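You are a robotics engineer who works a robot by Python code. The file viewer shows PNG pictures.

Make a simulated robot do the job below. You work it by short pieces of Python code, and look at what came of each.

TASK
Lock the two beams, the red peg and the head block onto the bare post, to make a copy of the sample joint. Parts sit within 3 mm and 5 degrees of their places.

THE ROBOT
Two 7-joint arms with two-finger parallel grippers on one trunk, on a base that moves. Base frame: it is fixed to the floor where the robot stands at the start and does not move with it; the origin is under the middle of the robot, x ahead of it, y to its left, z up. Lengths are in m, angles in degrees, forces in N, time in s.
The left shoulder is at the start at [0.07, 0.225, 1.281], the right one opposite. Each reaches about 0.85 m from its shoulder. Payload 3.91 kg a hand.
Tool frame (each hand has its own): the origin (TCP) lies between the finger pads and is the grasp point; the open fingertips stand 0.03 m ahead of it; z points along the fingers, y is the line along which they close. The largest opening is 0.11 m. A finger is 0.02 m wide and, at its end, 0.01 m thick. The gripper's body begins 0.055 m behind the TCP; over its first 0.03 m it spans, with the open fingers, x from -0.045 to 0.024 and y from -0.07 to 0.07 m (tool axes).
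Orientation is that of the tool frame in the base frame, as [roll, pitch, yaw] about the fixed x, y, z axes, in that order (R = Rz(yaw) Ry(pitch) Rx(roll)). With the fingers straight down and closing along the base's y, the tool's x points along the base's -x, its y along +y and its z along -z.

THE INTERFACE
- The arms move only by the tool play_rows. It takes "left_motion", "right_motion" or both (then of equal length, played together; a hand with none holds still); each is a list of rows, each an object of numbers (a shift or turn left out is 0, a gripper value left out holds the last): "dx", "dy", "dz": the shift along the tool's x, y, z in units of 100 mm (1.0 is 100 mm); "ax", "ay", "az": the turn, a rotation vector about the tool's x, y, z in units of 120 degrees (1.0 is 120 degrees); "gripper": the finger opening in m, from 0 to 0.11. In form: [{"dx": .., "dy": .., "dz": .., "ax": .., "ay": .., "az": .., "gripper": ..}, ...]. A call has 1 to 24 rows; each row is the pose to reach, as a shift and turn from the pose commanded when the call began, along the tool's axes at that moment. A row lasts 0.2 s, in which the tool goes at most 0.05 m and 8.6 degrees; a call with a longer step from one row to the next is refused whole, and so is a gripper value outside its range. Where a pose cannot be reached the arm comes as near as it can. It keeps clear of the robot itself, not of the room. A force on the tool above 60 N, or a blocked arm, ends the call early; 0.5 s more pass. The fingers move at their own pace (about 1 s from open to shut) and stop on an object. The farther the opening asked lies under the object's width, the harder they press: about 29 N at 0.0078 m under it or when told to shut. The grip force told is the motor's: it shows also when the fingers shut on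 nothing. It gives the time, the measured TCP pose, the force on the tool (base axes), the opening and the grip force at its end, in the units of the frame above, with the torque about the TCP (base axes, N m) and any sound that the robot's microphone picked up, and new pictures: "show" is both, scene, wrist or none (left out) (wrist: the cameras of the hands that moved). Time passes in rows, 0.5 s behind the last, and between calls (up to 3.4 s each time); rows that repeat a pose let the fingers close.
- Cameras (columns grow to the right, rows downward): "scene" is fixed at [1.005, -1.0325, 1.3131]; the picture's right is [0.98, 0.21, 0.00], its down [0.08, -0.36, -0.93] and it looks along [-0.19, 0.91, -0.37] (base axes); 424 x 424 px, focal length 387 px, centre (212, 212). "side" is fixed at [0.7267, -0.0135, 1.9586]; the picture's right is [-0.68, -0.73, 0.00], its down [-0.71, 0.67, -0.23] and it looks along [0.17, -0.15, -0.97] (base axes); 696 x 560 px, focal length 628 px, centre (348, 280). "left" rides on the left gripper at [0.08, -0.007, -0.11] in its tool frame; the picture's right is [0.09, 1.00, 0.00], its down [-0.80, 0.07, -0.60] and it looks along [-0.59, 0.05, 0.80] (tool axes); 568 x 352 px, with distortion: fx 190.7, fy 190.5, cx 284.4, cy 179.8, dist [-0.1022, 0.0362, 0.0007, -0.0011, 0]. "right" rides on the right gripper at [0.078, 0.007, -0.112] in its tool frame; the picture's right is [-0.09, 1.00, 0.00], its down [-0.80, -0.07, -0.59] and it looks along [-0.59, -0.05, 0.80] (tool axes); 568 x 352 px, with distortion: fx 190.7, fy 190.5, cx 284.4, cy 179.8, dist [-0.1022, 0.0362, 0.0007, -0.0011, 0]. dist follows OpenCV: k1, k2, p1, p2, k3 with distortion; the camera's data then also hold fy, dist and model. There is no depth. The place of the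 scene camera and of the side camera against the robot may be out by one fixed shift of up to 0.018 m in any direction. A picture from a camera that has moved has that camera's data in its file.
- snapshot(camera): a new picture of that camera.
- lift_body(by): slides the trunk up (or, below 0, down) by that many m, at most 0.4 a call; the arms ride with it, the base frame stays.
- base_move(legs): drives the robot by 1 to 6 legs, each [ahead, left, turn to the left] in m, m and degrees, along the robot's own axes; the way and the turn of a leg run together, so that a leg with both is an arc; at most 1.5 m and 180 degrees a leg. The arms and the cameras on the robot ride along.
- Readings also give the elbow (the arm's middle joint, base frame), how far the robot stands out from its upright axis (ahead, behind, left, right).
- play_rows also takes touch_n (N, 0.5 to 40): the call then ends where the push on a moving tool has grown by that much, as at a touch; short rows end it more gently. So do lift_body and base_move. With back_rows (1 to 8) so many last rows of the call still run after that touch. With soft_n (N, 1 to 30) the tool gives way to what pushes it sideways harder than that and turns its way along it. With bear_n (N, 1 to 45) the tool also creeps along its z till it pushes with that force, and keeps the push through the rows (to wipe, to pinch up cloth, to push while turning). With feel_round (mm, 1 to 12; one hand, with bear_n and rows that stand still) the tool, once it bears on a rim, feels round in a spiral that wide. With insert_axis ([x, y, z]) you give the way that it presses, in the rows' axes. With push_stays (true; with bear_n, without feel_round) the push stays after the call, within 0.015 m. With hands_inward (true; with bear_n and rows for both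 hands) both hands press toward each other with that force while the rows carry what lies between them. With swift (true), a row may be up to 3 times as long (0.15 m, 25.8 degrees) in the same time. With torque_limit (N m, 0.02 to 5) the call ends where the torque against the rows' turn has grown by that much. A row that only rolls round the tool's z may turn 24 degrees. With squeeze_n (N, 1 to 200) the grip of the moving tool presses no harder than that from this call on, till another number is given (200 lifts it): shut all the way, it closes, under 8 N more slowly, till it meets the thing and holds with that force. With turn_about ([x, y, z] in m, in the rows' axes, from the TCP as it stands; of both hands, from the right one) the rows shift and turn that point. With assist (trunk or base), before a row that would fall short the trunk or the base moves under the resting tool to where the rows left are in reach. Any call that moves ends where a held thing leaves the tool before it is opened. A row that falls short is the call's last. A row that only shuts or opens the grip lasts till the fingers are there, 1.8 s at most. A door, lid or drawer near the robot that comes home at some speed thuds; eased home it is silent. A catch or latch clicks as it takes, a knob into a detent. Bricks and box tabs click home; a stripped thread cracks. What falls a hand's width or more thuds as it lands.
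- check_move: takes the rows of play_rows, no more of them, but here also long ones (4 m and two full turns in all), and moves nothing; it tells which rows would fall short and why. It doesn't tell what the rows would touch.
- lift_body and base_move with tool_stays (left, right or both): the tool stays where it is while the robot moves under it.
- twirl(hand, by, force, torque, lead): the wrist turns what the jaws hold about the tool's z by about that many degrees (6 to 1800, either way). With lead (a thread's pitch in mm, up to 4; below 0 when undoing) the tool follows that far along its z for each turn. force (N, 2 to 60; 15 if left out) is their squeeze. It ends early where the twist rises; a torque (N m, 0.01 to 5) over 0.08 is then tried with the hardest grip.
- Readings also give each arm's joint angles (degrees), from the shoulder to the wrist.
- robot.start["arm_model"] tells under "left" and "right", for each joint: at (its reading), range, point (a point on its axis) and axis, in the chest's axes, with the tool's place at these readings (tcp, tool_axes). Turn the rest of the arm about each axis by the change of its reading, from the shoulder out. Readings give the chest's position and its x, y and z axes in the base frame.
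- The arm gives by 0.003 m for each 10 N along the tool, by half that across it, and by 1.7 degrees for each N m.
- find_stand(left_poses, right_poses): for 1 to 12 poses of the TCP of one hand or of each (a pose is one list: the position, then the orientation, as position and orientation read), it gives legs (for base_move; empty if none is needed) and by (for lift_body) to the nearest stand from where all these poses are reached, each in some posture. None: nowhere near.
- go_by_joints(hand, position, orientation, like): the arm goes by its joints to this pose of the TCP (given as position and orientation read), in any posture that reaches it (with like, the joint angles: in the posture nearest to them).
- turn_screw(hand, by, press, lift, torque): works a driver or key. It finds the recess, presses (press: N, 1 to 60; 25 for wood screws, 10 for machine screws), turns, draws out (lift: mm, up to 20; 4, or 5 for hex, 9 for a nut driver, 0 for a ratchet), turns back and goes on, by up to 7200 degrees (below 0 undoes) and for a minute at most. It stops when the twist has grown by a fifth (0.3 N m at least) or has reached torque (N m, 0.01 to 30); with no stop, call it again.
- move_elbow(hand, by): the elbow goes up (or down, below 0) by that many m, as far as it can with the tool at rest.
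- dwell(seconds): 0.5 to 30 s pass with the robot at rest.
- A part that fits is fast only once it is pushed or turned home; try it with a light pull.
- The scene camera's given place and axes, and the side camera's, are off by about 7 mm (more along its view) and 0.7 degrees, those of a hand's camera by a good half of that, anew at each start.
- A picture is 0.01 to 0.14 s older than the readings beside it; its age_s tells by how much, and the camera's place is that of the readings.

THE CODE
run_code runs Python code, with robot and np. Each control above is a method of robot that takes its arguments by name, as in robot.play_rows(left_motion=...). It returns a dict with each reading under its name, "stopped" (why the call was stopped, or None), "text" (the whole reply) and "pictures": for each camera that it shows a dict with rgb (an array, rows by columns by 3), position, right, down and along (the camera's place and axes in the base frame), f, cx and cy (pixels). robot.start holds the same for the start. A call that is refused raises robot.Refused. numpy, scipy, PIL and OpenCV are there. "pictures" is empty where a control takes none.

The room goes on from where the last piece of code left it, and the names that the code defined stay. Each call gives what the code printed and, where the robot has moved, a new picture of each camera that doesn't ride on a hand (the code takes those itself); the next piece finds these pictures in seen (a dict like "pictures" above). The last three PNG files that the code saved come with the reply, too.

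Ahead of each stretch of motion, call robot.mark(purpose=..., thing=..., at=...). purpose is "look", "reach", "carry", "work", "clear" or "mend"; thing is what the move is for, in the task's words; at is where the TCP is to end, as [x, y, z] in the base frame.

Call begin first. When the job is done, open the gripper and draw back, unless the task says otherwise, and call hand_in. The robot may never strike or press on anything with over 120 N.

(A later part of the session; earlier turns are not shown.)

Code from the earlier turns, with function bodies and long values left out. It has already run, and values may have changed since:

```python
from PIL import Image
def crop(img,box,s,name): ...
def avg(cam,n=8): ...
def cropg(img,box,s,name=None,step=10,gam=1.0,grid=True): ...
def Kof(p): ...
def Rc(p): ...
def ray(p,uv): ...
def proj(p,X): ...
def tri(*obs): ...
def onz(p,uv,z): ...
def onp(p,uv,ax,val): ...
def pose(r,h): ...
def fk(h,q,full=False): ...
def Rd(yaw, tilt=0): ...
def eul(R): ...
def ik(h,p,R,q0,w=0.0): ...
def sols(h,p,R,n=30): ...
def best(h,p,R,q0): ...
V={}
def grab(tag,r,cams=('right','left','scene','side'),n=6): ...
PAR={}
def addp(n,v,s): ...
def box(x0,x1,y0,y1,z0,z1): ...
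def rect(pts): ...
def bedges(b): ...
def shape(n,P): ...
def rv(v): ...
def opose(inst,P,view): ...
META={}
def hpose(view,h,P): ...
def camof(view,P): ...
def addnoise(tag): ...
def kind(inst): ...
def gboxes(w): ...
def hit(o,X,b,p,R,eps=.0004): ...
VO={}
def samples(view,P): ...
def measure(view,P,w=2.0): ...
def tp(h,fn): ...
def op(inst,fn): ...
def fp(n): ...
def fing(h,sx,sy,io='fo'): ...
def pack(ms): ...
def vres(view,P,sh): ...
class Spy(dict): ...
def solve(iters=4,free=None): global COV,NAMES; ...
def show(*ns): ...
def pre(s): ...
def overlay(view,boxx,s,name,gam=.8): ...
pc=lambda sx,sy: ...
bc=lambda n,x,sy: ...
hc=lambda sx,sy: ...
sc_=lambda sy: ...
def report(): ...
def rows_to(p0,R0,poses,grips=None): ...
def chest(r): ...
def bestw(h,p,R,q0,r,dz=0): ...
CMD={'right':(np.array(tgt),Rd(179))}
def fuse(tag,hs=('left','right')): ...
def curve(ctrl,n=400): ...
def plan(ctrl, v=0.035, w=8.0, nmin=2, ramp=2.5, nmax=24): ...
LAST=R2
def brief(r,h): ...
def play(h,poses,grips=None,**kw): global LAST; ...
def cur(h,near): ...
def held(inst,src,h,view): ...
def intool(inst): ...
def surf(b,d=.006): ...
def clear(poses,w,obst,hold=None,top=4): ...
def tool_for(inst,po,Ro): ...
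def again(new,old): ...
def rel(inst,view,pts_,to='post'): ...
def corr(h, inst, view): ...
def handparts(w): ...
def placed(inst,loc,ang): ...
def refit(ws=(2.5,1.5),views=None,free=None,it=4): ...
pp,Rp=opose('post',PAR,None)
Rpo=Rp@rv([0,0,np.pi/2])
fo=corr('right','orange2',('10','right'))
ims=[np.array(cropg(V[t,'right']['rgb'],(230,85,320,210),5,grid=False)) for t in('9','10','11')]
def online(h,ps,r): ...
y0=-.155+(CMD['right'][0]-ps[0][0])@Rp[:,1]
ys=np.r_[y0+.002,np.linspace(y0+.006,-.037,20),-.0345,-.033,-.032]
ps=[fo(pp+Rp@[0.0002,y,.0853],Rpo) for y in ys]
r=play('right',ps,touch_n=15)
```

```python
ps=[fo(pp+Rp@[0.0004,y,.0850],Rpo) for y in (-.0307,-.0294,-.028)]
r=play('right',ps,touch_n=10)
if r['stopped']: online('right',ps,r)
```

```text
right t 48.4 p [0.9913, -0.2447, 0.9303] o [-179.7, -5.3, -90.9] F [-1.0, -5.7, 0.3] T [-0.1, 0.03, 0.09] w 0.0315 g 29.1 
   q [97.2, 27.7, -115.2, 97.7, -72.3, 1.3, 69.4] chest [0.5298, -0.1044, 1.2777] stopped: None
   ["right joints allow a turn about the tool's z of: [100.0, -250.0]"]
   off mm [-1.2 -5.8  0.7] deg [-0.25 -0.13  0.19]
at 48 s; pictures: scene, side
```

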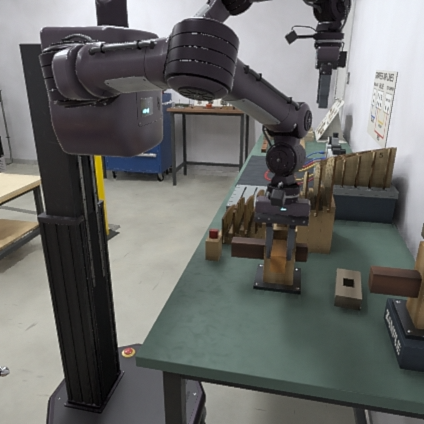

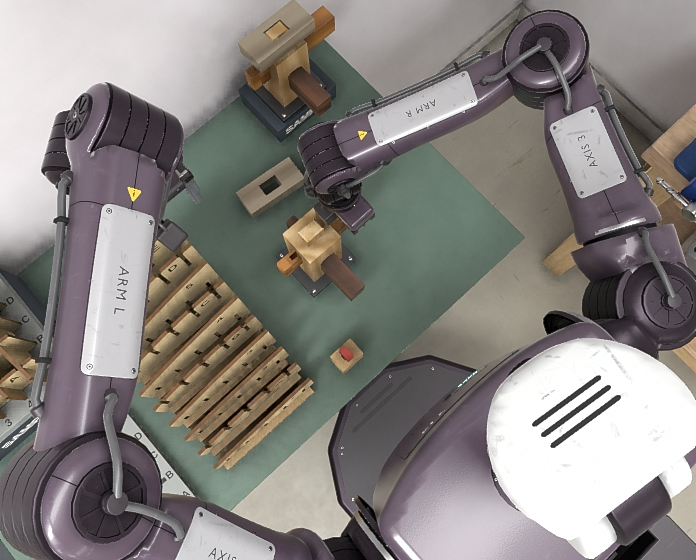

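```python
placed('orange9',[0,-.035,.0848],90)
c=cur('right',270); c0=[c[0],c[1]-.003]+c[2:]
ph_,Rh_=opose('head',PAR,None); yh=270+np.degrees(PAR['head_a']); GH=ph_+[0,0,.0355]; print(GH,yh)
hov=[GH[0],GH[1]-.004,.92,yh,0]
psR=plan([c0,[c0[0],c0[1]-.004,.965,c[3],c[4]],[c0[0]+.003,c0[1]-.008,1.0,c[3],3],[1.07,-.245,1.0,yh,0],[GH[0],-.215,.98,yh,0],hov],v=.028)
print(len(psR)); clear(psR,.078,['post','dark9','orange9','samp','head'],top=5)
print(robot.check_move(right_motion=rows_to(*CMD['right'],psR+[(GH,Rd(yh))]))['text'])
grab('13',LAST,('left',),2); fuse('13'); CMD['left']=V['13','left']['hands']['left']
pg,Rg=opose('peg',PAR,None); yg=90+np.degrees(PAR['peg_a']); GP=pg+Rg@[0,.006,.034]; print(GP,yg)
cl=cur('left',180); print(cl)
psL=plan([cl,[.95,-.03,1.2,150,0],[.83,-.075,1.1,100,0],[GP[0],GP[1],1.0,yg,0],[GP[0],GP[1],GP[2]+.045,yg,0]],v=.035)
print(len(psL)); clear(psL,.11,['post','dark9','orange9','hold','peg'],top=4)
HP=pp+Rp@[0,.0484,.1245+.034]
clear([(HP,Rd(89.2))],.045,['post','dark9','orange9'],top=4)
print(robot.check_move(left_motion=rows_to(*CMD['left'],psL[1::2]+[(GP,Rd(yg)),(GP+[0,0,.1],Rd(yg)),(HP+[0,0,.07],Rd(yg)),(HP,Rd(yg))]))['text'])
```

```text
[ 1.1531 -0.2008  0.8354] 263.372312092297
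12
clear: [(('box', 'post'), 15.6, 0), (('f1', 'orange9'), 22.0, 1), (('f2', 'orange9'), 23.6, 0), (('g1', 'orange9'), 24.0, 0), (('g1', 'post'), 24.2, 0)]
every row is in reach
[ 0.8146 -0.0782  0.8912] 89.32430774116767
[np.float64(1.0673371914592797), np.float64(0.0034844406493219817), np.float64(1.2303009046359243), np.float64(179.4114633216042), np.float64(0.15095602781069692)]
16
clear: [(('g1', 'slats'), 42.9, 15), (('f1', 'slats'), 43.2, 13), (('c1', 'slats'), 47.5, 15), (('f2', 'peg'), 50.7, 15)]
clear: [(('f2', 'post'), 3.3, 0), (('f1', 'post'), 3.3, 0), (('g2', 'post'), 5.2, 0), (('g1', 'post'), 5.2, 0)]
every row is in reach
at 48 s; pictures: scene, side
```

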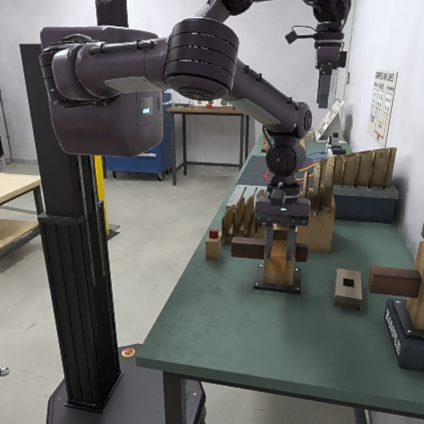

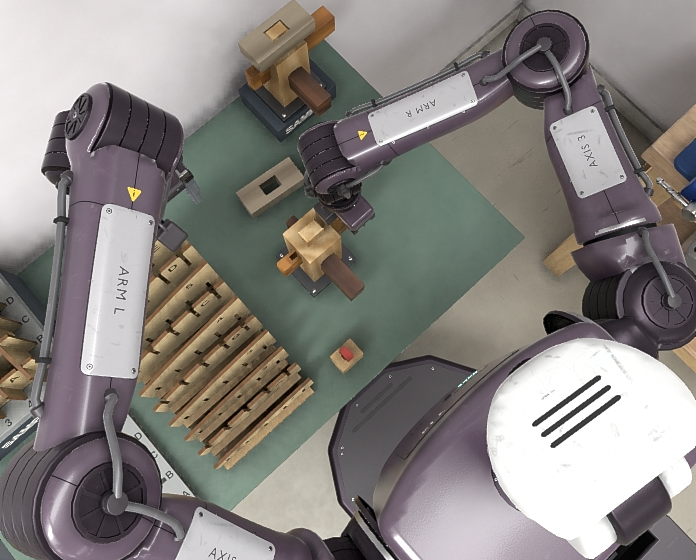

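```python
wait=[1.07,-.305,.99,yh,0]
psR=plan([c0,[c0[0],c0[1]-.008,.96,c[3],c[4]],[c0[0]+.003,c0[1]-.03,.99,c[3],3],wait],v=.028)
clear(psR,.078,['post','dark9','orange9','samp','head'],top=3)
robot.mark(purpose='clear',thing='orange beam',at=wait[:3])
r=play('right',[(np.array(c0[:3]),CMD['right'][1])]*2+psR,[None,.078]+[.078]*len(psR))
if not r['stopped']:
    grab('13',r); fuse('13'); CMD['left']=V['13','left']['hands']['left']; cl=cur('left',180)
    psL=plan([cl,[.95,-.03,1.2,150,0],[.83,-.075,1.1,100,0],[GP[0],GP[1],1.0,yg,0],[GP[0],GP[1],GP[2]+.04,yg,0]],v=.035)
    robot.mark(purpose='reach',thing='red peg',at=[float(x) for x in GP])
    r=play('left',psL,.045)
    grab('14',r); fuse('14')
    VO['14','left']=['hold','peg','dark9','post']; VO['14','side']=['post','dark9','orange9']; VO['14','scene']=['post','dark9','orange9']; VO['13','left']=['post','dark9','orange9']
    overlay(('14','left'),(100,0,568,220),3,'a.png');overlay(('14','scene'),(180,180,330,300),7,'b.png',.7)
```

```text
clear: [(('box', 'post'), 15.7, 0), (('f1', 'orange9'), 20.2, 1), (('f2', 'orange9'), 23.7, 0)]
right t 51.2 p [1.0705, -0.3095, 0.9902] o [179.8, -0.1, -96.3] F [0.4, 0.1, 0.1] T [0.0, 0.0, 0.0] w 0.0775 g 0.0 
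   q [105.5, 32.5, -118.3, 84.6, -71.4, 14.7, 57.0] chest [0.5317, -0.1021, 1.2769] stopped: None
   ["right joints allow a turn about the tool's z of: [120.0, -240.0]"]
   off mm [ 0.5 -4.5  0.2] deg [-0.08  0.21  0.33]
left t 55.4 p [0.8157, -0.0771, 0.9307] o [179.8, -0.1, 89.4] F [-0.4, -1.2, -0.4] T [-0.01, 0.02, 0.02] w 0.0449 g 0.1 
   q [114.1, 4.0, -128.0, 126.1, -47.6, 0.4, 114.0] chest [0.5303, -0.104, 1.2797] stopped: None
   ["left joints allow a turn about the tool's z of: [170.0, -60.0]"]
   off mm [ 1.1  1.1 -0.5] deg [ 0.1  -0.2   0.08]
at 55 s; pictures: scene, side, a.png, b.png
```

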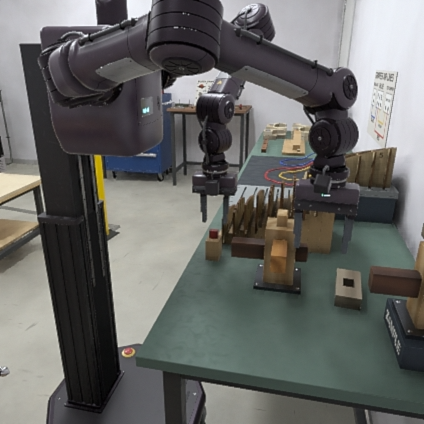

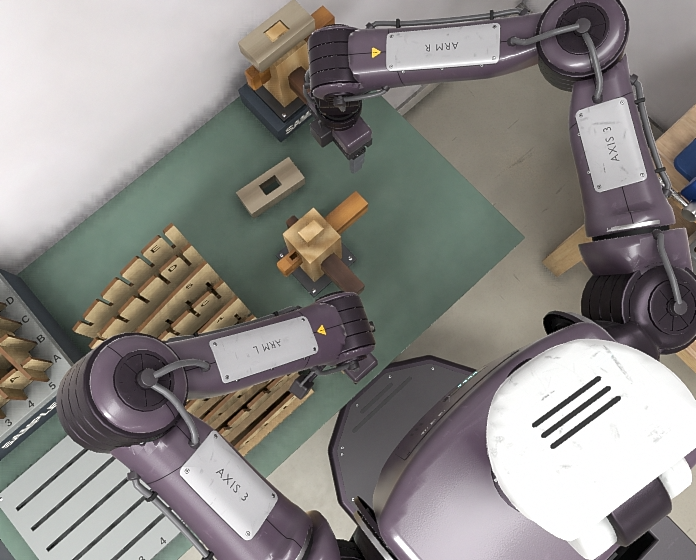

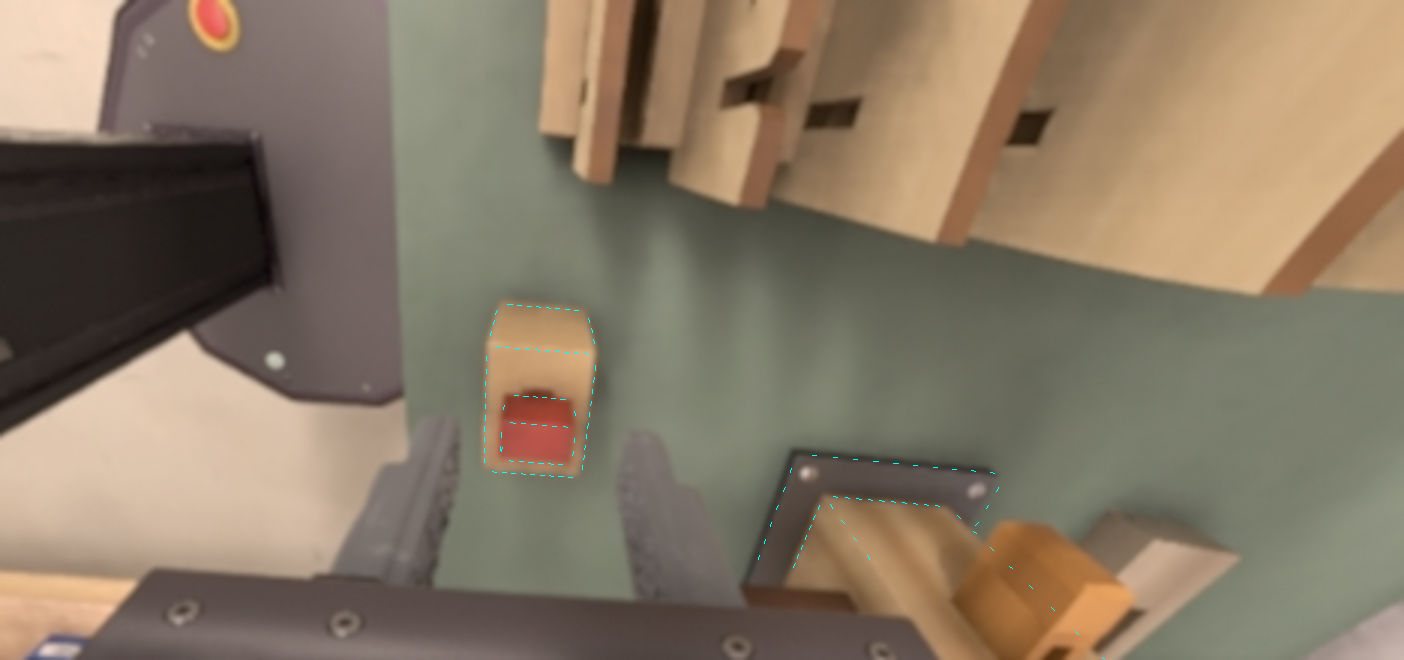

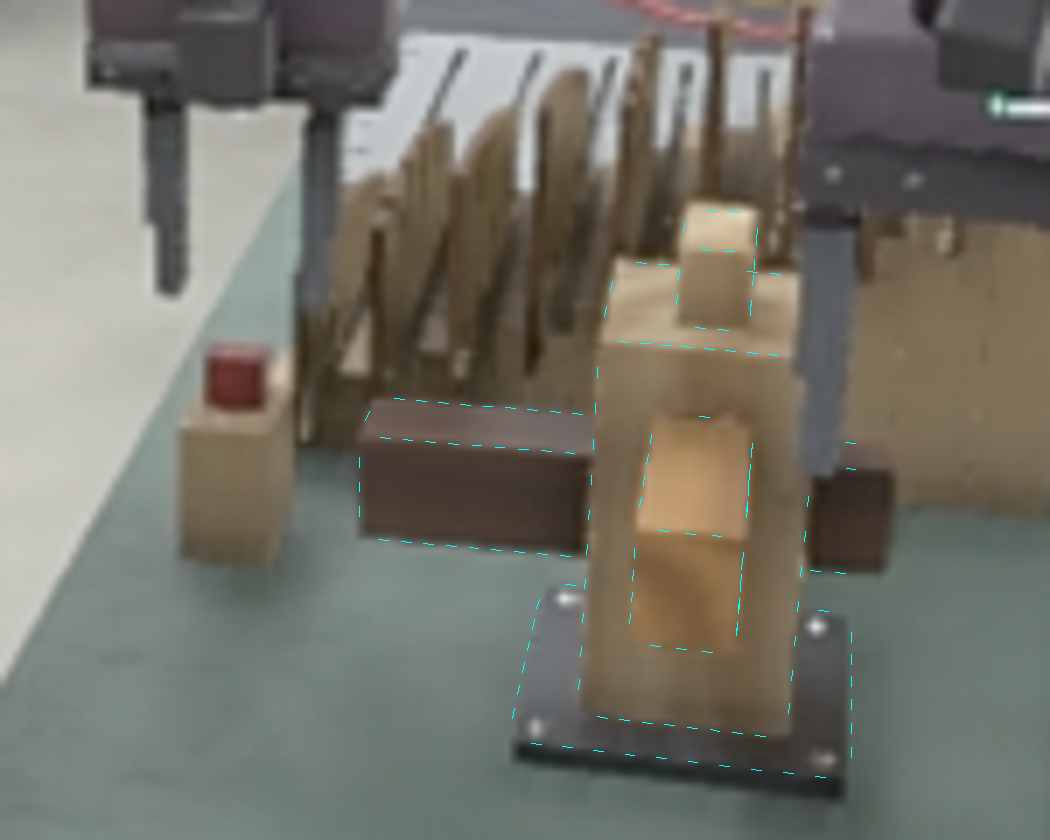

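```python
CMD['right']=V['14','right']['hands']['right']
VO['14','left']+=['orange9','head']
refit((2,1.25),views=[k for k in VO if k[0] in('13','14')]); show(*pre('peg_'),'gx','gy','gh','oh',*pre('left_'))
rel('orange9',None,[(0,0,.0195),(.11,0,.0195)])
p,R=hpose(('14','left'),'left',PAR); pg,Rg=opose('peg',PAR,None); print('tcp in peg',1000*Rg.T@(p-pg),eul(Rg.T@R))
d=pg+Rg@[0,.006,.034]-p; print(d)
if np.abs(d[:2]).max()<.004:
    c=cur('left',90); e=list(np.array(c[:3])+d)+c[3:]
    ps=plan([c,e],v=.016); n=len(ps)
    r=play('left',ps+[ps[-1]]*2,[.045]*(n+1)+[0.0])
    grab('15',r,('left','scene')); fuse('15'); held('peg1','peg','left',('15','left')); VO['15','left']=['peg1','hold']
    overlay(('15','left'),(200,90,360,210),7,'a.png');cropg(V['15','scene']['rgb'],(180,190,260,270),9,'b.png',gam=.7)
```

```text
cost 386.9
peg_x=814.33(0.40)  peg_y=-83.85(0.38)  peg_a=-0.74(1.14)  gx=11.69(0.17)  gy=6.75(0.14)  gh=22.75(0.37)  oh=57.05(0.49)  left_t0=-3.70(0.46)  left_r0=0.48(0.08)  left_t1=2.60(0.40)  left_r1=0.26(0.07)  left_t2=-3.59(0.65)  left_r2=0.07(0.06)  left_f=-1.57(1.51)
orange9 in post [array([ -0.22, -34.81, 105.06]), array([ -0.33,  75.19, 105.78])] [-0.26 -0.37 90.06]
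tcp in peg [ 1.5361  6.1065 73.8801] [np.float64(179.84590835328882), np.float64(-0.08420124546582461), np.float64(90.18132826580823)]
[-0.0015 -0.0001 -0.0399]
left t 57.5 p [0.8128, -0.0781, 0.8898] o [179.9, -0.2, 89.4] F [0.0, 1.0, -0.3] T [-0.01, -0.07, 0.06] w 0.023 g 28.9 
   q [108.3, 0.7, -132.4, 122.1, -45.2, -4.4, 112.6] chest [0.5305, -0.1041, 1.2796] stopped: None
   ["left joints allow a turn about the tool's z of: [130.0, -70.0]"]
   off mm [-0.3  0.2 -1.5] deg [ 0.2  -0.1   0.08]
at 58 s; pictures: scene, side, a.png, b.png
```

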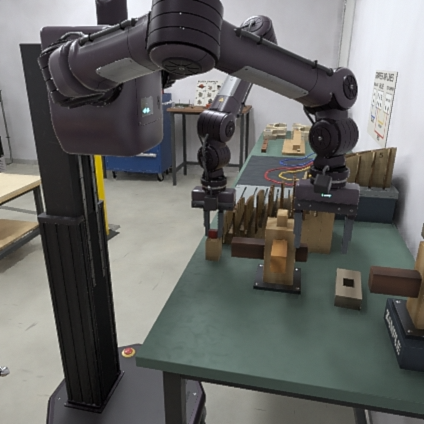

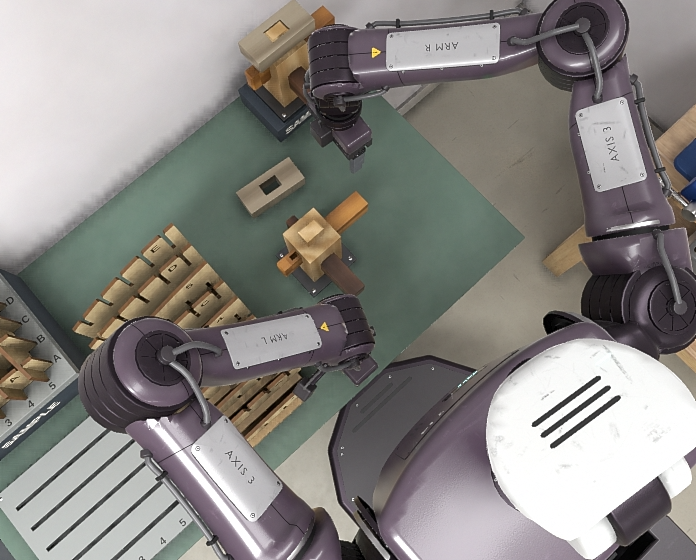

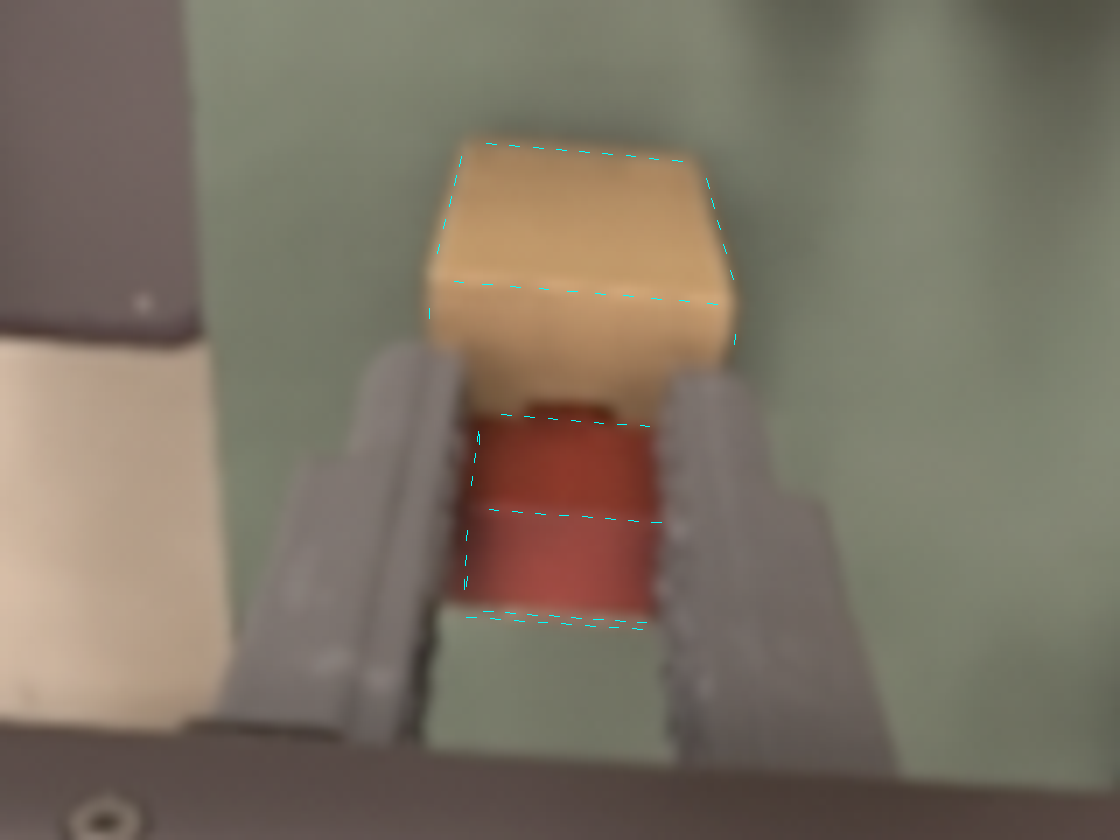

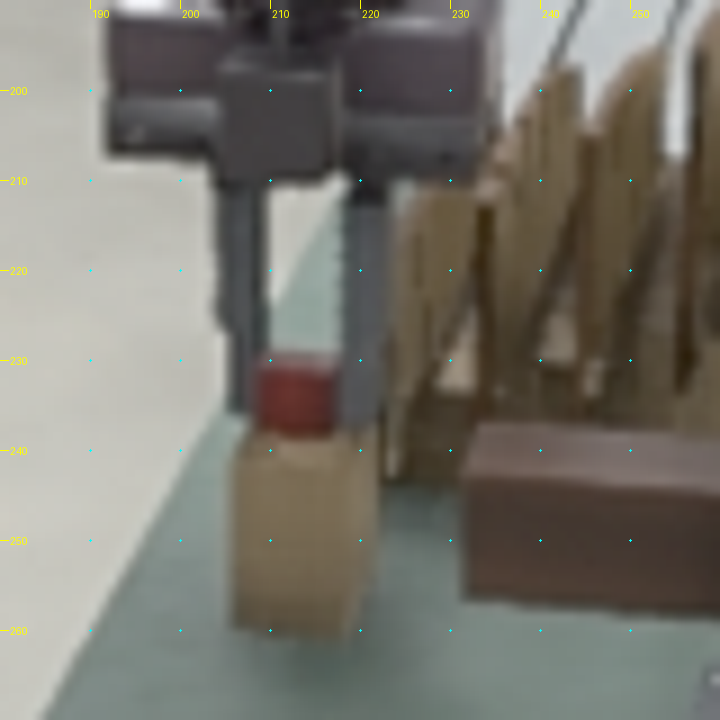

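```python
robot.mark(purpose='carry',thing='red peg',at=[float(x) for x in HP])
c=cur('left',90); e=[c[0]+.0005,c[1],c[2]+.075]+c[3:]
r=play('left',plan([c,e],v=.018))
grab('16',r,('left','scene','side')); fuse('16'); again('peg2','peg1'); VO['16','left']=['peg2','hold','post','dark9','orange9']; VO['16','scene']=['peg2']
overlay(('16','left'),(200,70,360,210),7,'a.png');cropg(V['16','scene']['rgb'],(185,185,255,265),12,'b.png',gam=.7)
```

```text
left t 59.2 p [0.814, -0.078, 0.9662] o [180.0, -0.1, 89.4] F [0.4, 0.2, 0.6] T [0.01, -0.02, 0.03] w 0.023 g 29.1 
   q [119.1, 6.4, -123.9, 129.3, -49.5, 5.2, 116.0] chest [0.5301, -0.104, 1.2797] stopped: None
   ["left joints allow a turn about the tool's z of: [210.0, -60.0]"]
   off mm [ 0.4  0.3 -0.1] deg [ 0.1  -0.    0.08]
at 59 s; pictures: scene, side, a.png, b.png
```

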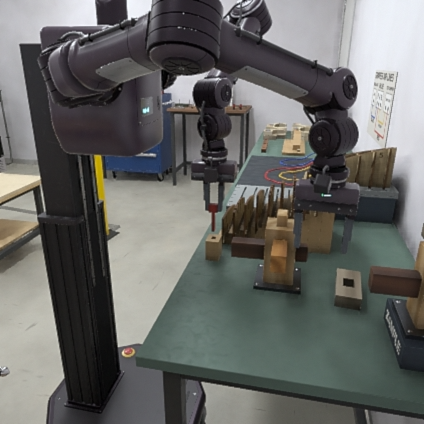

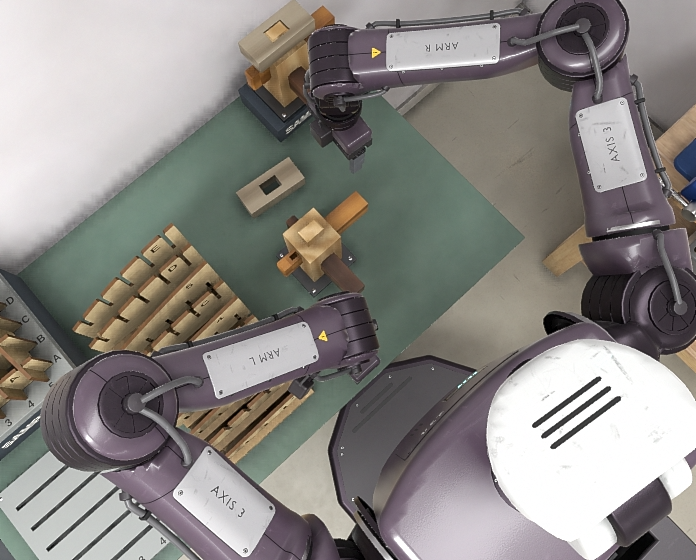

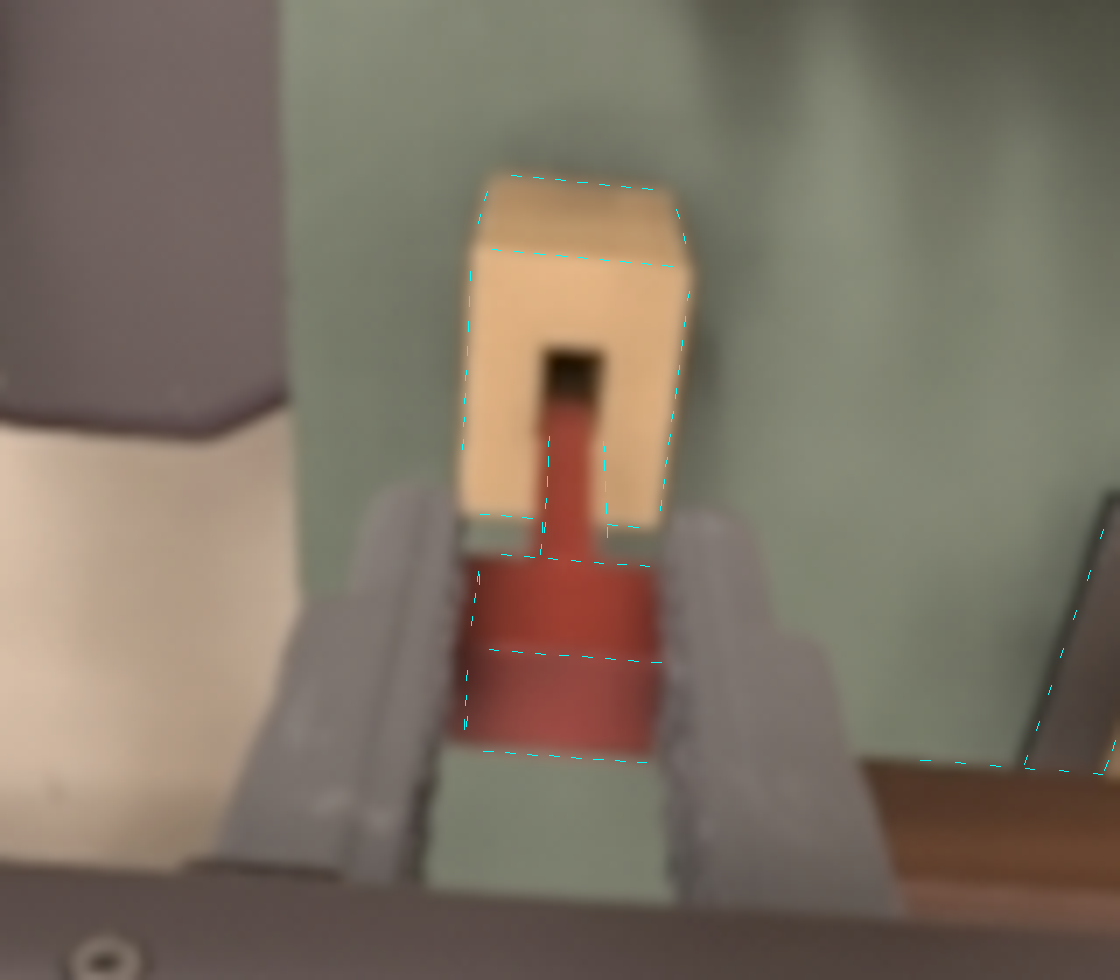

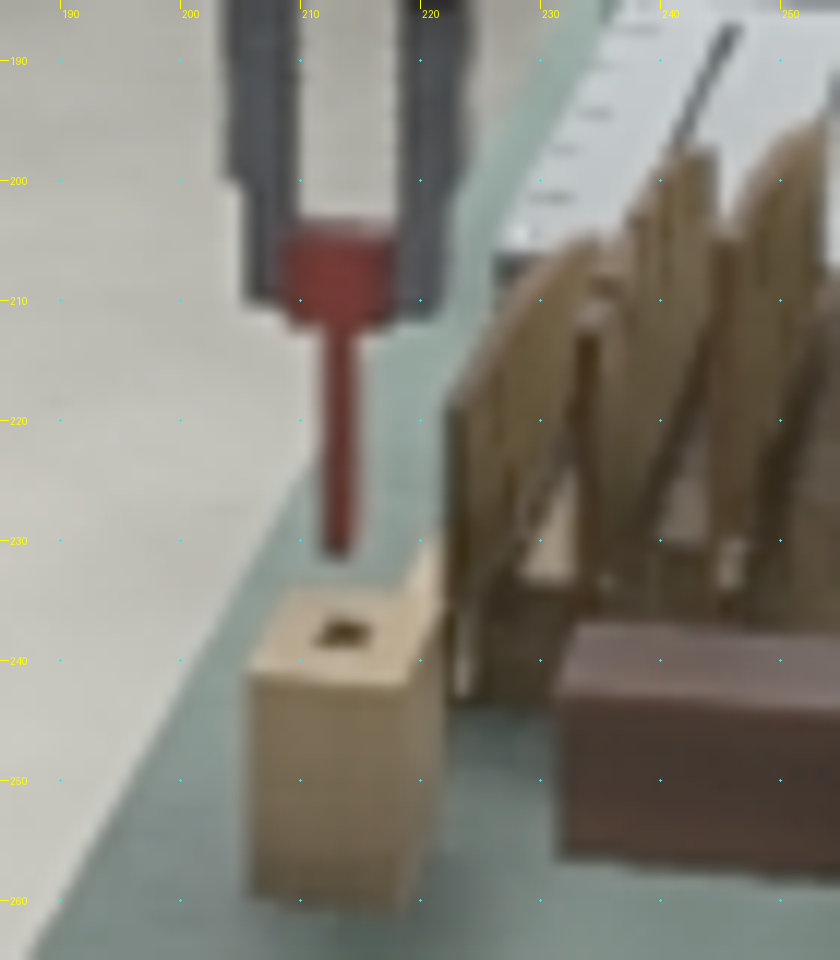

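```python
addp('gl',.053,.001)
for n in('peg1','peg2'):
    h,t,Rh=META[n+'_hand']; t=t.copy(); t[1]=0; META[n+'_hand']=(h,t,Rh)
refit((2,1.25),views=[k for k in VO if k[0] in('15','16')]); show(*pre('peg2'),'gx','gy','gh','gsx','gsy'); print(intool('peg2'))
po,Ro=opose('peg2',PAR,('16','left')); print('len',po[2]-onp(camof(('16','scene'),PAR),(213,231.6),1,po[1]-.005)[2])
pp,Rp=opose('post',PAR,None)
pt,Rt=tool_for('peg2',pp+Rp@[0,.0424+.003,.1245+.055+.008],Rp); print(pt,eul(Rt))
c=cur('left',90); yq=90+np.degrees(PAR['post_a'])
ps=plan([c,[c[0]+.02,c[1]-.003,1.02,yq,0],[.92,-.105,1.055,yq,0],[pt[0]-.005,pt[1]+.004,1.05,yq,0],[*pt,yq,0]],v=.028,ramp=3)
print(len(ps)); clear(ps,.023,['post','dark9','orange9','hold'],'peg2')
r=play('left',ps)
grab('17',r); fuse('17'); again('peg3','peg2'); VO['17','left']=['peg3','post','dark9','orange9']; VO['17','scene']=['peg3','post']
overlay(('17','left'),(200,70,360,210),7,'a.png');overlay(('17','scene'),(245,160,325,250),11,'b.png',gam=.7)
```

```text
cost 398.8
peg2_t0=0.06(0.59)  peg2_r0=0.04(0.69)  peg2_t1=-0.18(0.47)  peg2_r1=-0.24(0.81)  peg2_t2=0.30(0.80)  peg2_r2=-0.12(0.79)  gx=11.72(0.17)  gy=6.69(0.14)  gh=22.66(0.34)  gsx=3.89(0.38)  gsy=5.96(3.14)
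(array([-0.0063, -0.0002,  0.0334]), array([[-0.0013,  1.    ,  0.0078],
       [ 1.    ,  0.0013,  0.0021],
       [ 0.0021,  0.0078, -1.    ]]))
len 0.054890263266029526
[ 0.9938 -0.1201  1.0208] [np.float64(179.88038887642267), np.float64(-0.4457629904994664), np.float64(89.2967563159949)]
11
clear: [(('held', 'post'), 3.7, 10), (('held', 'orange9'), 10.6, 10), (('f1', 'post'), 27.4, 10), (('f2', 'post'), 27.4, 10)]
left t 61.9 p [0.9934, -0.1212, 1.0218] o [180.0, -0.1, 89.4] F [0.1, 0.1, 0.1] T [-0.02, 0.0, -0.02] w 0.023 g 29.1 
   q [122.0, 1.1, -127.9, 94.3, -50.9, 29.1, 92.6] chest [0.5308, -0.1043, 1.2794] stopped: None
   ["left joints allow a turn about the tool's z of: [280.0, -90.0]"]
   off mm [-0.4 -1.1  1. ] deg [ 0.1  -0.    0.18]
at 62 s; pictures: scene, side, a.png, b.png
```

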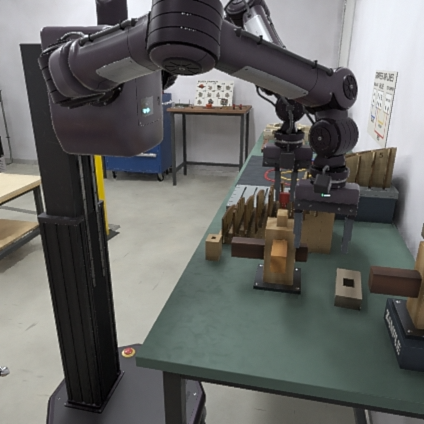

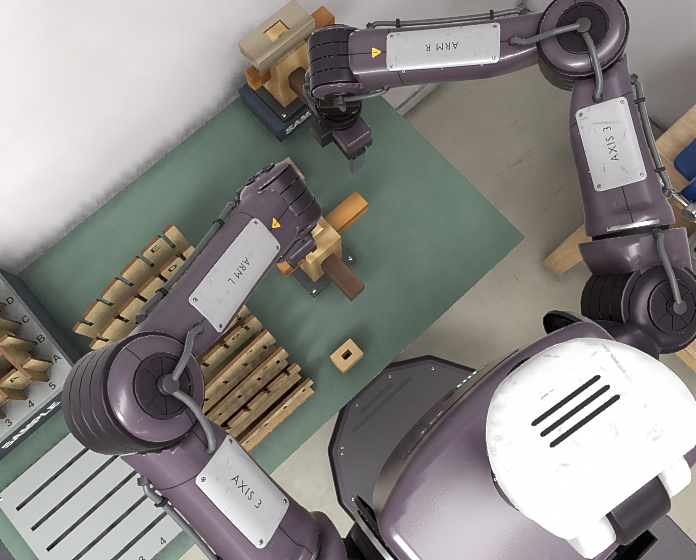

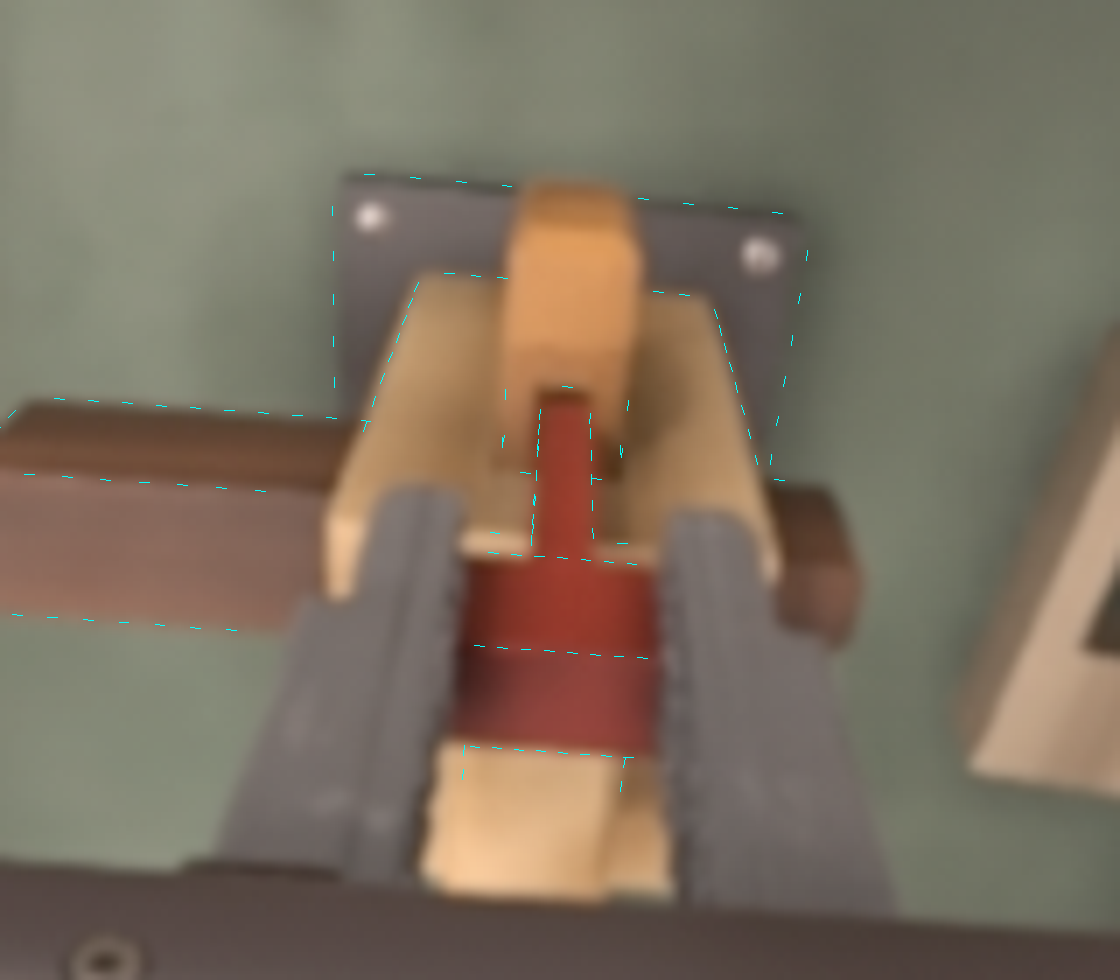

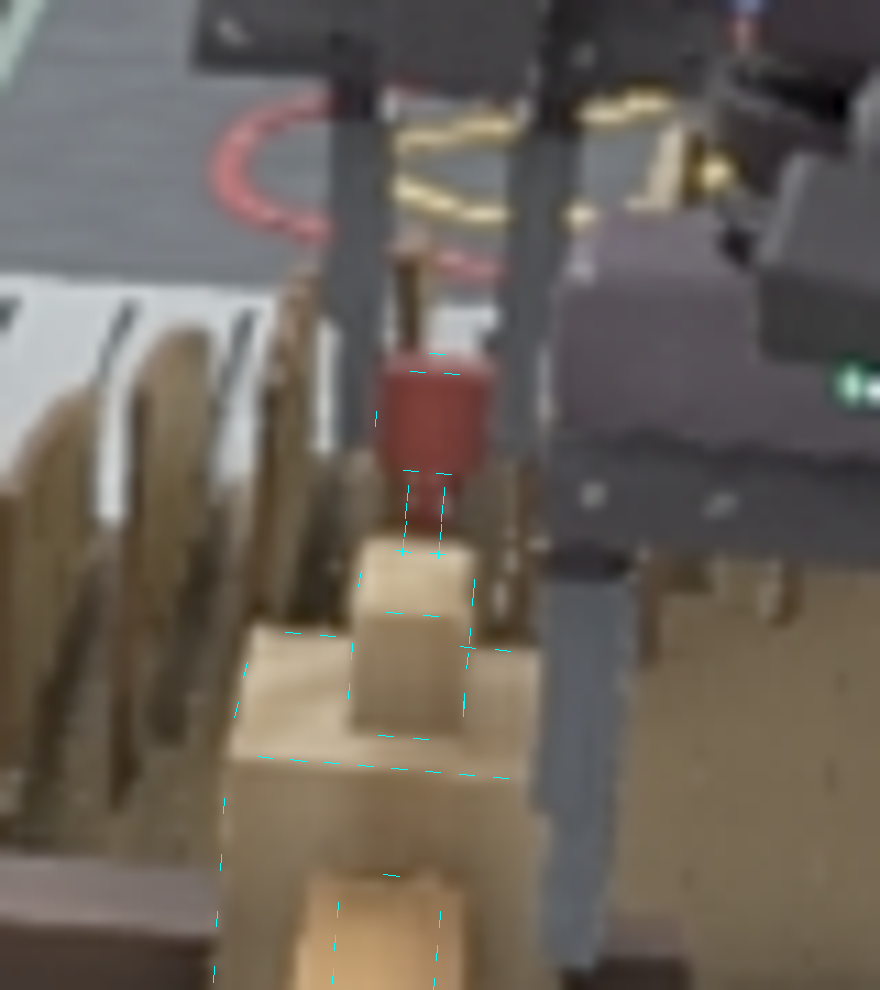

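```python
addp('gsy',.0068,.0003)
refit((2,1.25),views=[k for k in VO if k[0] in('17',)]); show(*pre('peg3'),*pre('n17l'),'gx','gy','gh','gsx','gsy','h0','h1','hw')
rel('peg3',('17','left'),[(0,0,0),(0,0,-.055)]); rel('orange9',None,[(PAR['h0'],0,.039),(PAR['h1'],0,.039)])
print(intool('peg3'))
cropg(V['17','left']['rgb'],(260,110,300,155),22,'a.png',gam=.7,step=5)
cl_=camof(('17','left'),PAR); po,Ro=opose('peg3',PAR,('17','left'))
print(proj(cl_,np.array([po+Ro@q for q in [(0,.0068,-.055),(0,.0068,-.052),(0,.0048,-.055)]])))
```

```text
cost 419.5
peg3_t0=-0.20(0.58)  peg3_r0=-0.12(0.77)  peg3_t1=0.29(0.59)  peg3_r1=-0.20(0.80)  peg3_t2=0.14(0.84)  peg3_r2=0.02(0.78)  n17leftt0=0.40(0.36)  n17leftr0=0.23(1.61)  n17leftt1=0.06(0.38)  n17leftr1=-0.38(1.61)  n17leftt2=0.04(0.52)  n17leftr2=-0.26(1.68)  gx=11.75(0.17)  gy=6.62(0.13)  gh=22.57(0.33)  gsx=3.86(0.28)  gsy=6.79(0.30)  h0=69.63(0.64)  h1=85.09(0.46)  hw=4.18(0.24)
peg3 in post [array([  0.53,  44.43, 187.69]), array([  0.49,  44.06, 132.69])] [-0.39  0.04  0.09]
orange9 in post [array([ -0.24,  34.71, 124.05]), array([ -0.24,  50.17, 124.04])] [-0.28  0.02 89.99]
(array([-0.0065,  0.0001,  0.0336]), array([[-0.0017,  0.9999,  0.0112],
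       [ 1.    ,  0.0017,  0.    ],
       [-0.    ,  0.0112, -0.9999]]))
[[281.1435 127.5193]
 [281.1229 128.4764]
 [280.9981 129.24  ]]
at 62 s; pictures: a.png
```

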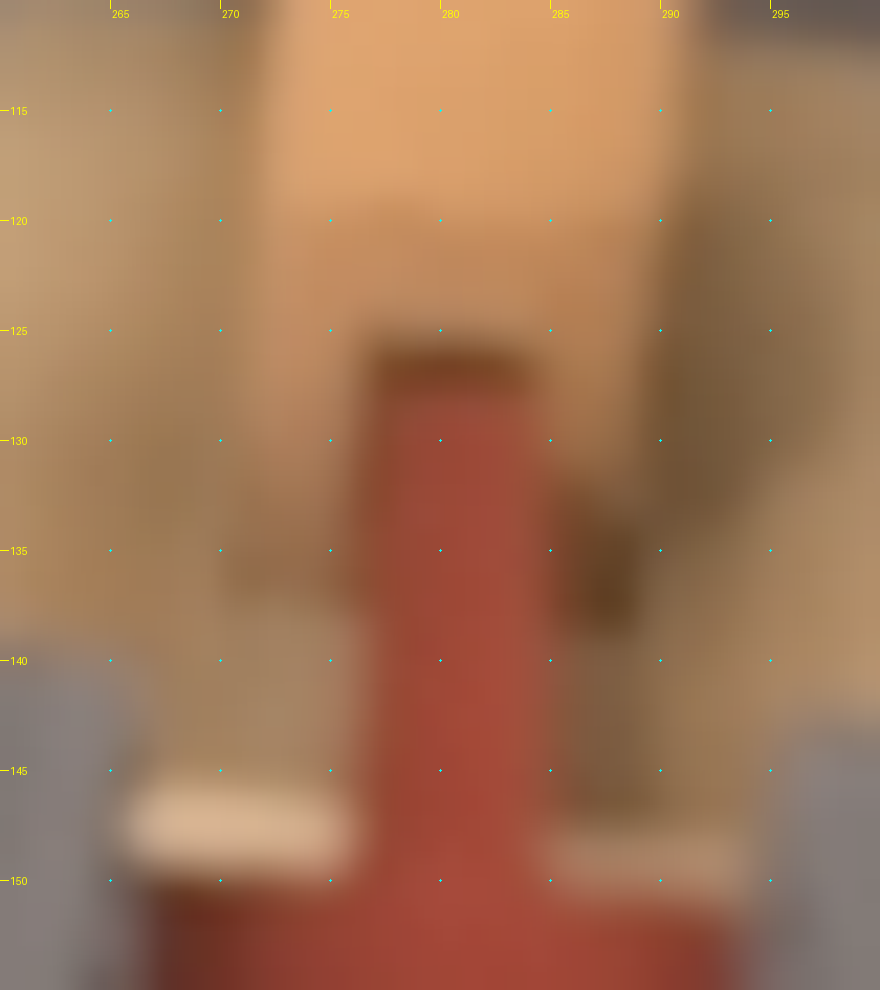

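```python
pp,Rp=opose('post',PAR,None)
fg=corr('left','peg3',('17','left'))
zs=np.r_[.1862,.184,.1815,.179,.1765,.174,np.linspace(.170,.126,10),.124,.1228]
ps=[fg(pp+Rp@[-.0002,.0425,z],Rp) for z in zs]
robot.mark(purpose='work',thing='red peg',at=[float(x) for x in ps[-2][0]])
r=play('left',ps,touch_n=12)
if r['stopped']: online('left',ps,r)
grab('18',r); fuse('18'); again('peg4','peg3'); VO['18','left']=['peg4','post','dark9','orange9']
refit((2,1.25),views=[('18','left')]); show(*pre('peg4')); rel('peg4',('18','left'),[(0,0,0),(0,0,-.055)])
overlay(('18','left'),(200,70,360,210),7,'a.png')
```

```text
left t 65.6 p [0.9932, -0.1221, 0.9571] o [179.7, -0.3, 88.9] F [0.4, 0.6, 3.0] T [-0.02, 0.04, 0.01] w 0.023 g 28.6 
   q [112.4, -0.6, -129.2, 90.8, -50.7, 21.3, 90.7] chest [0.5307, -0.1043, 1.2798] stopped: None
   ["left joints allow a turn about the tool's z of: [270.0, -100.0]"]
   off mm [0.2 0.2 1.1] deg [-0.1  -0.26 -0.23]
cost 427.3
peg4_t0=-0.06(0.73)  peg4_r0=0.01(0.86)  peg4_t1=-0.00(1.00)  peg4_r1=0.00(0.85)  peg4_t2=-0.03(0.93)  peg4_r2=-0.02(0.85)
peg4 in post [array([ -0.36,  42.73, 124.47]), array([-0.1 , 42.5 , 69.47])] [-0.24 -0.27 -0.39]
at 66 s; pictures: scene, side, a.png
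```

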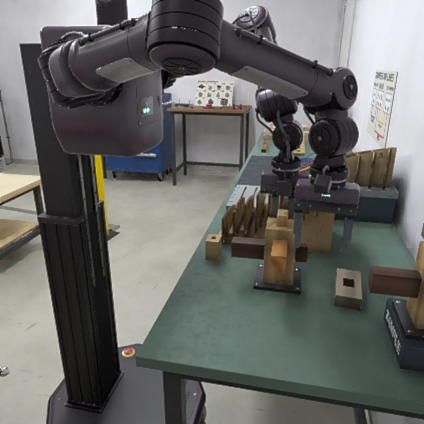

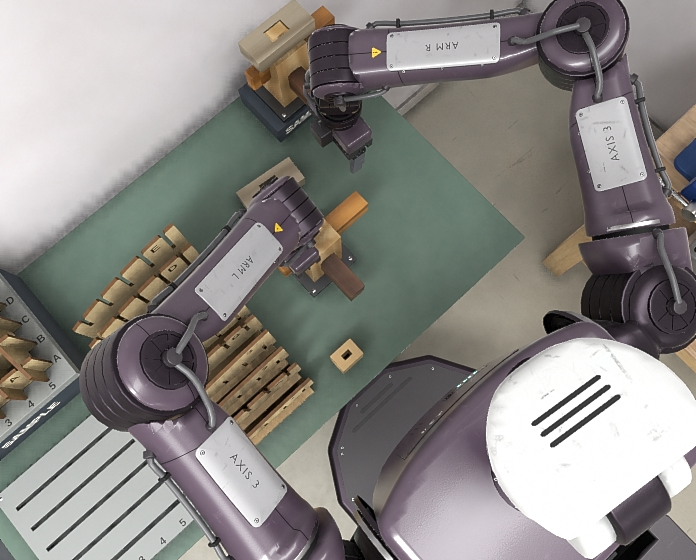

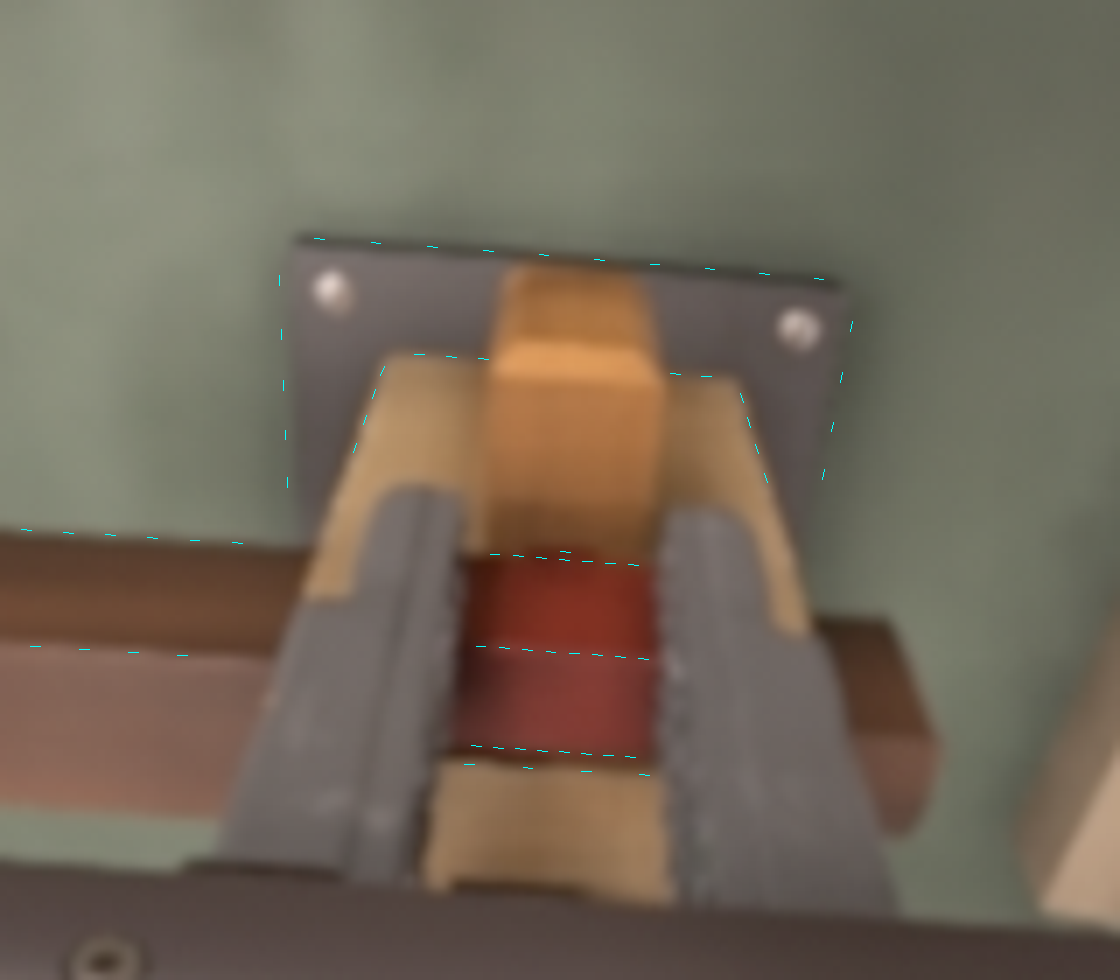

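```python
z0=r['left_position'][2]
ps=[fg(pp+Rp@[-.0002,.0425,z],Rp) for z in (.1215,.1203)]
r=play('left',ps,touch_n=10)
if r['stopped']: online('left',ps,r)
placed('peg9',[0,.0425,.1243-PAR['oh']],0)
c=cur('left',90); c0=[c[0],c[1],c[2]+.0025]+c[3:]
away=[.90,.06,1.15,100,0]
psL=plan([c0,[c0[0],c0[1]+.008,1.0,c[3],0],[c0[0]-.01,c0[1]+.03,1.08,c[3],0],away],v=.035)
clear(psL,.042,['post','orange9','peg9'],top=5)
if z0-r['left_position'][2]<.0016 and r['left_ft_force'][2]>5:
    robot.mark(purpose='clear',thing='red peg',at=away[:3])
    r=play('left',[(np.array(c0[:3]),CMD['left'][1])]*2+psL,[None,.042]+[.042]*len(psL))
    grab('19',r); fuse('19')
    for cc in('side','left'): VO['19',cc]=['peg9','post','dark9','orange9','head']
    overlay(('19','side'),(255,180,385,310),8,'a.png');overlay(('19','left'),(240,100,420,215),6,'b.png')
```

```text
left t 66.2 p [0.9933, -0.1221, 0.957] o [179.7, -0.3, 88.9] F [-0.6, 1.6, 9.5] T [-0.05, 0.12, -0.05] w 0.023 g 28.8 
   q [112.3, -0.6, -129.2, 90.5, -50.7, 21.5, 90.5] chest [0.5301, -0.1043, 1.278] stopped: None
   ["left joints allow a turn about the tool's z of: [270.0, -100.0]"]
   off mm [0.3 0.2 3.5] deg [-0.1  -0.26 -0.23]
clear: [(('f1', 'post'), 6.2, 0), (('f2', 'post'), 6.3, 0), (('g1', 'post'), 13.3, 0), (('g2', 'post'), 13.3, 0), (('f1', 'orange9'), 16.0, 0)]
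left t 69.8 p [0.9002, 0.0607, 1.149] o [-180.0, 0.2, 100.0] F [-0.1, 0.1, 0.1] T [-0.01, 0.0, 0.01] w 0.0416 g 0.0 
   q [148.1, 41.4, -126.0, 128.7, -69.0, 35.6, 91.1] chest [0.5305, -0.103, 1.2789] stopped: None
   ["left joints allow a turn about the tool's z of: [270.0, -80.0]"]
   off mm [ 0.2  0.7 -1. ] deg [-0.2  -0.03 -0.  ]
at 70 s; pictures: scene, side, a.png, b.png
```

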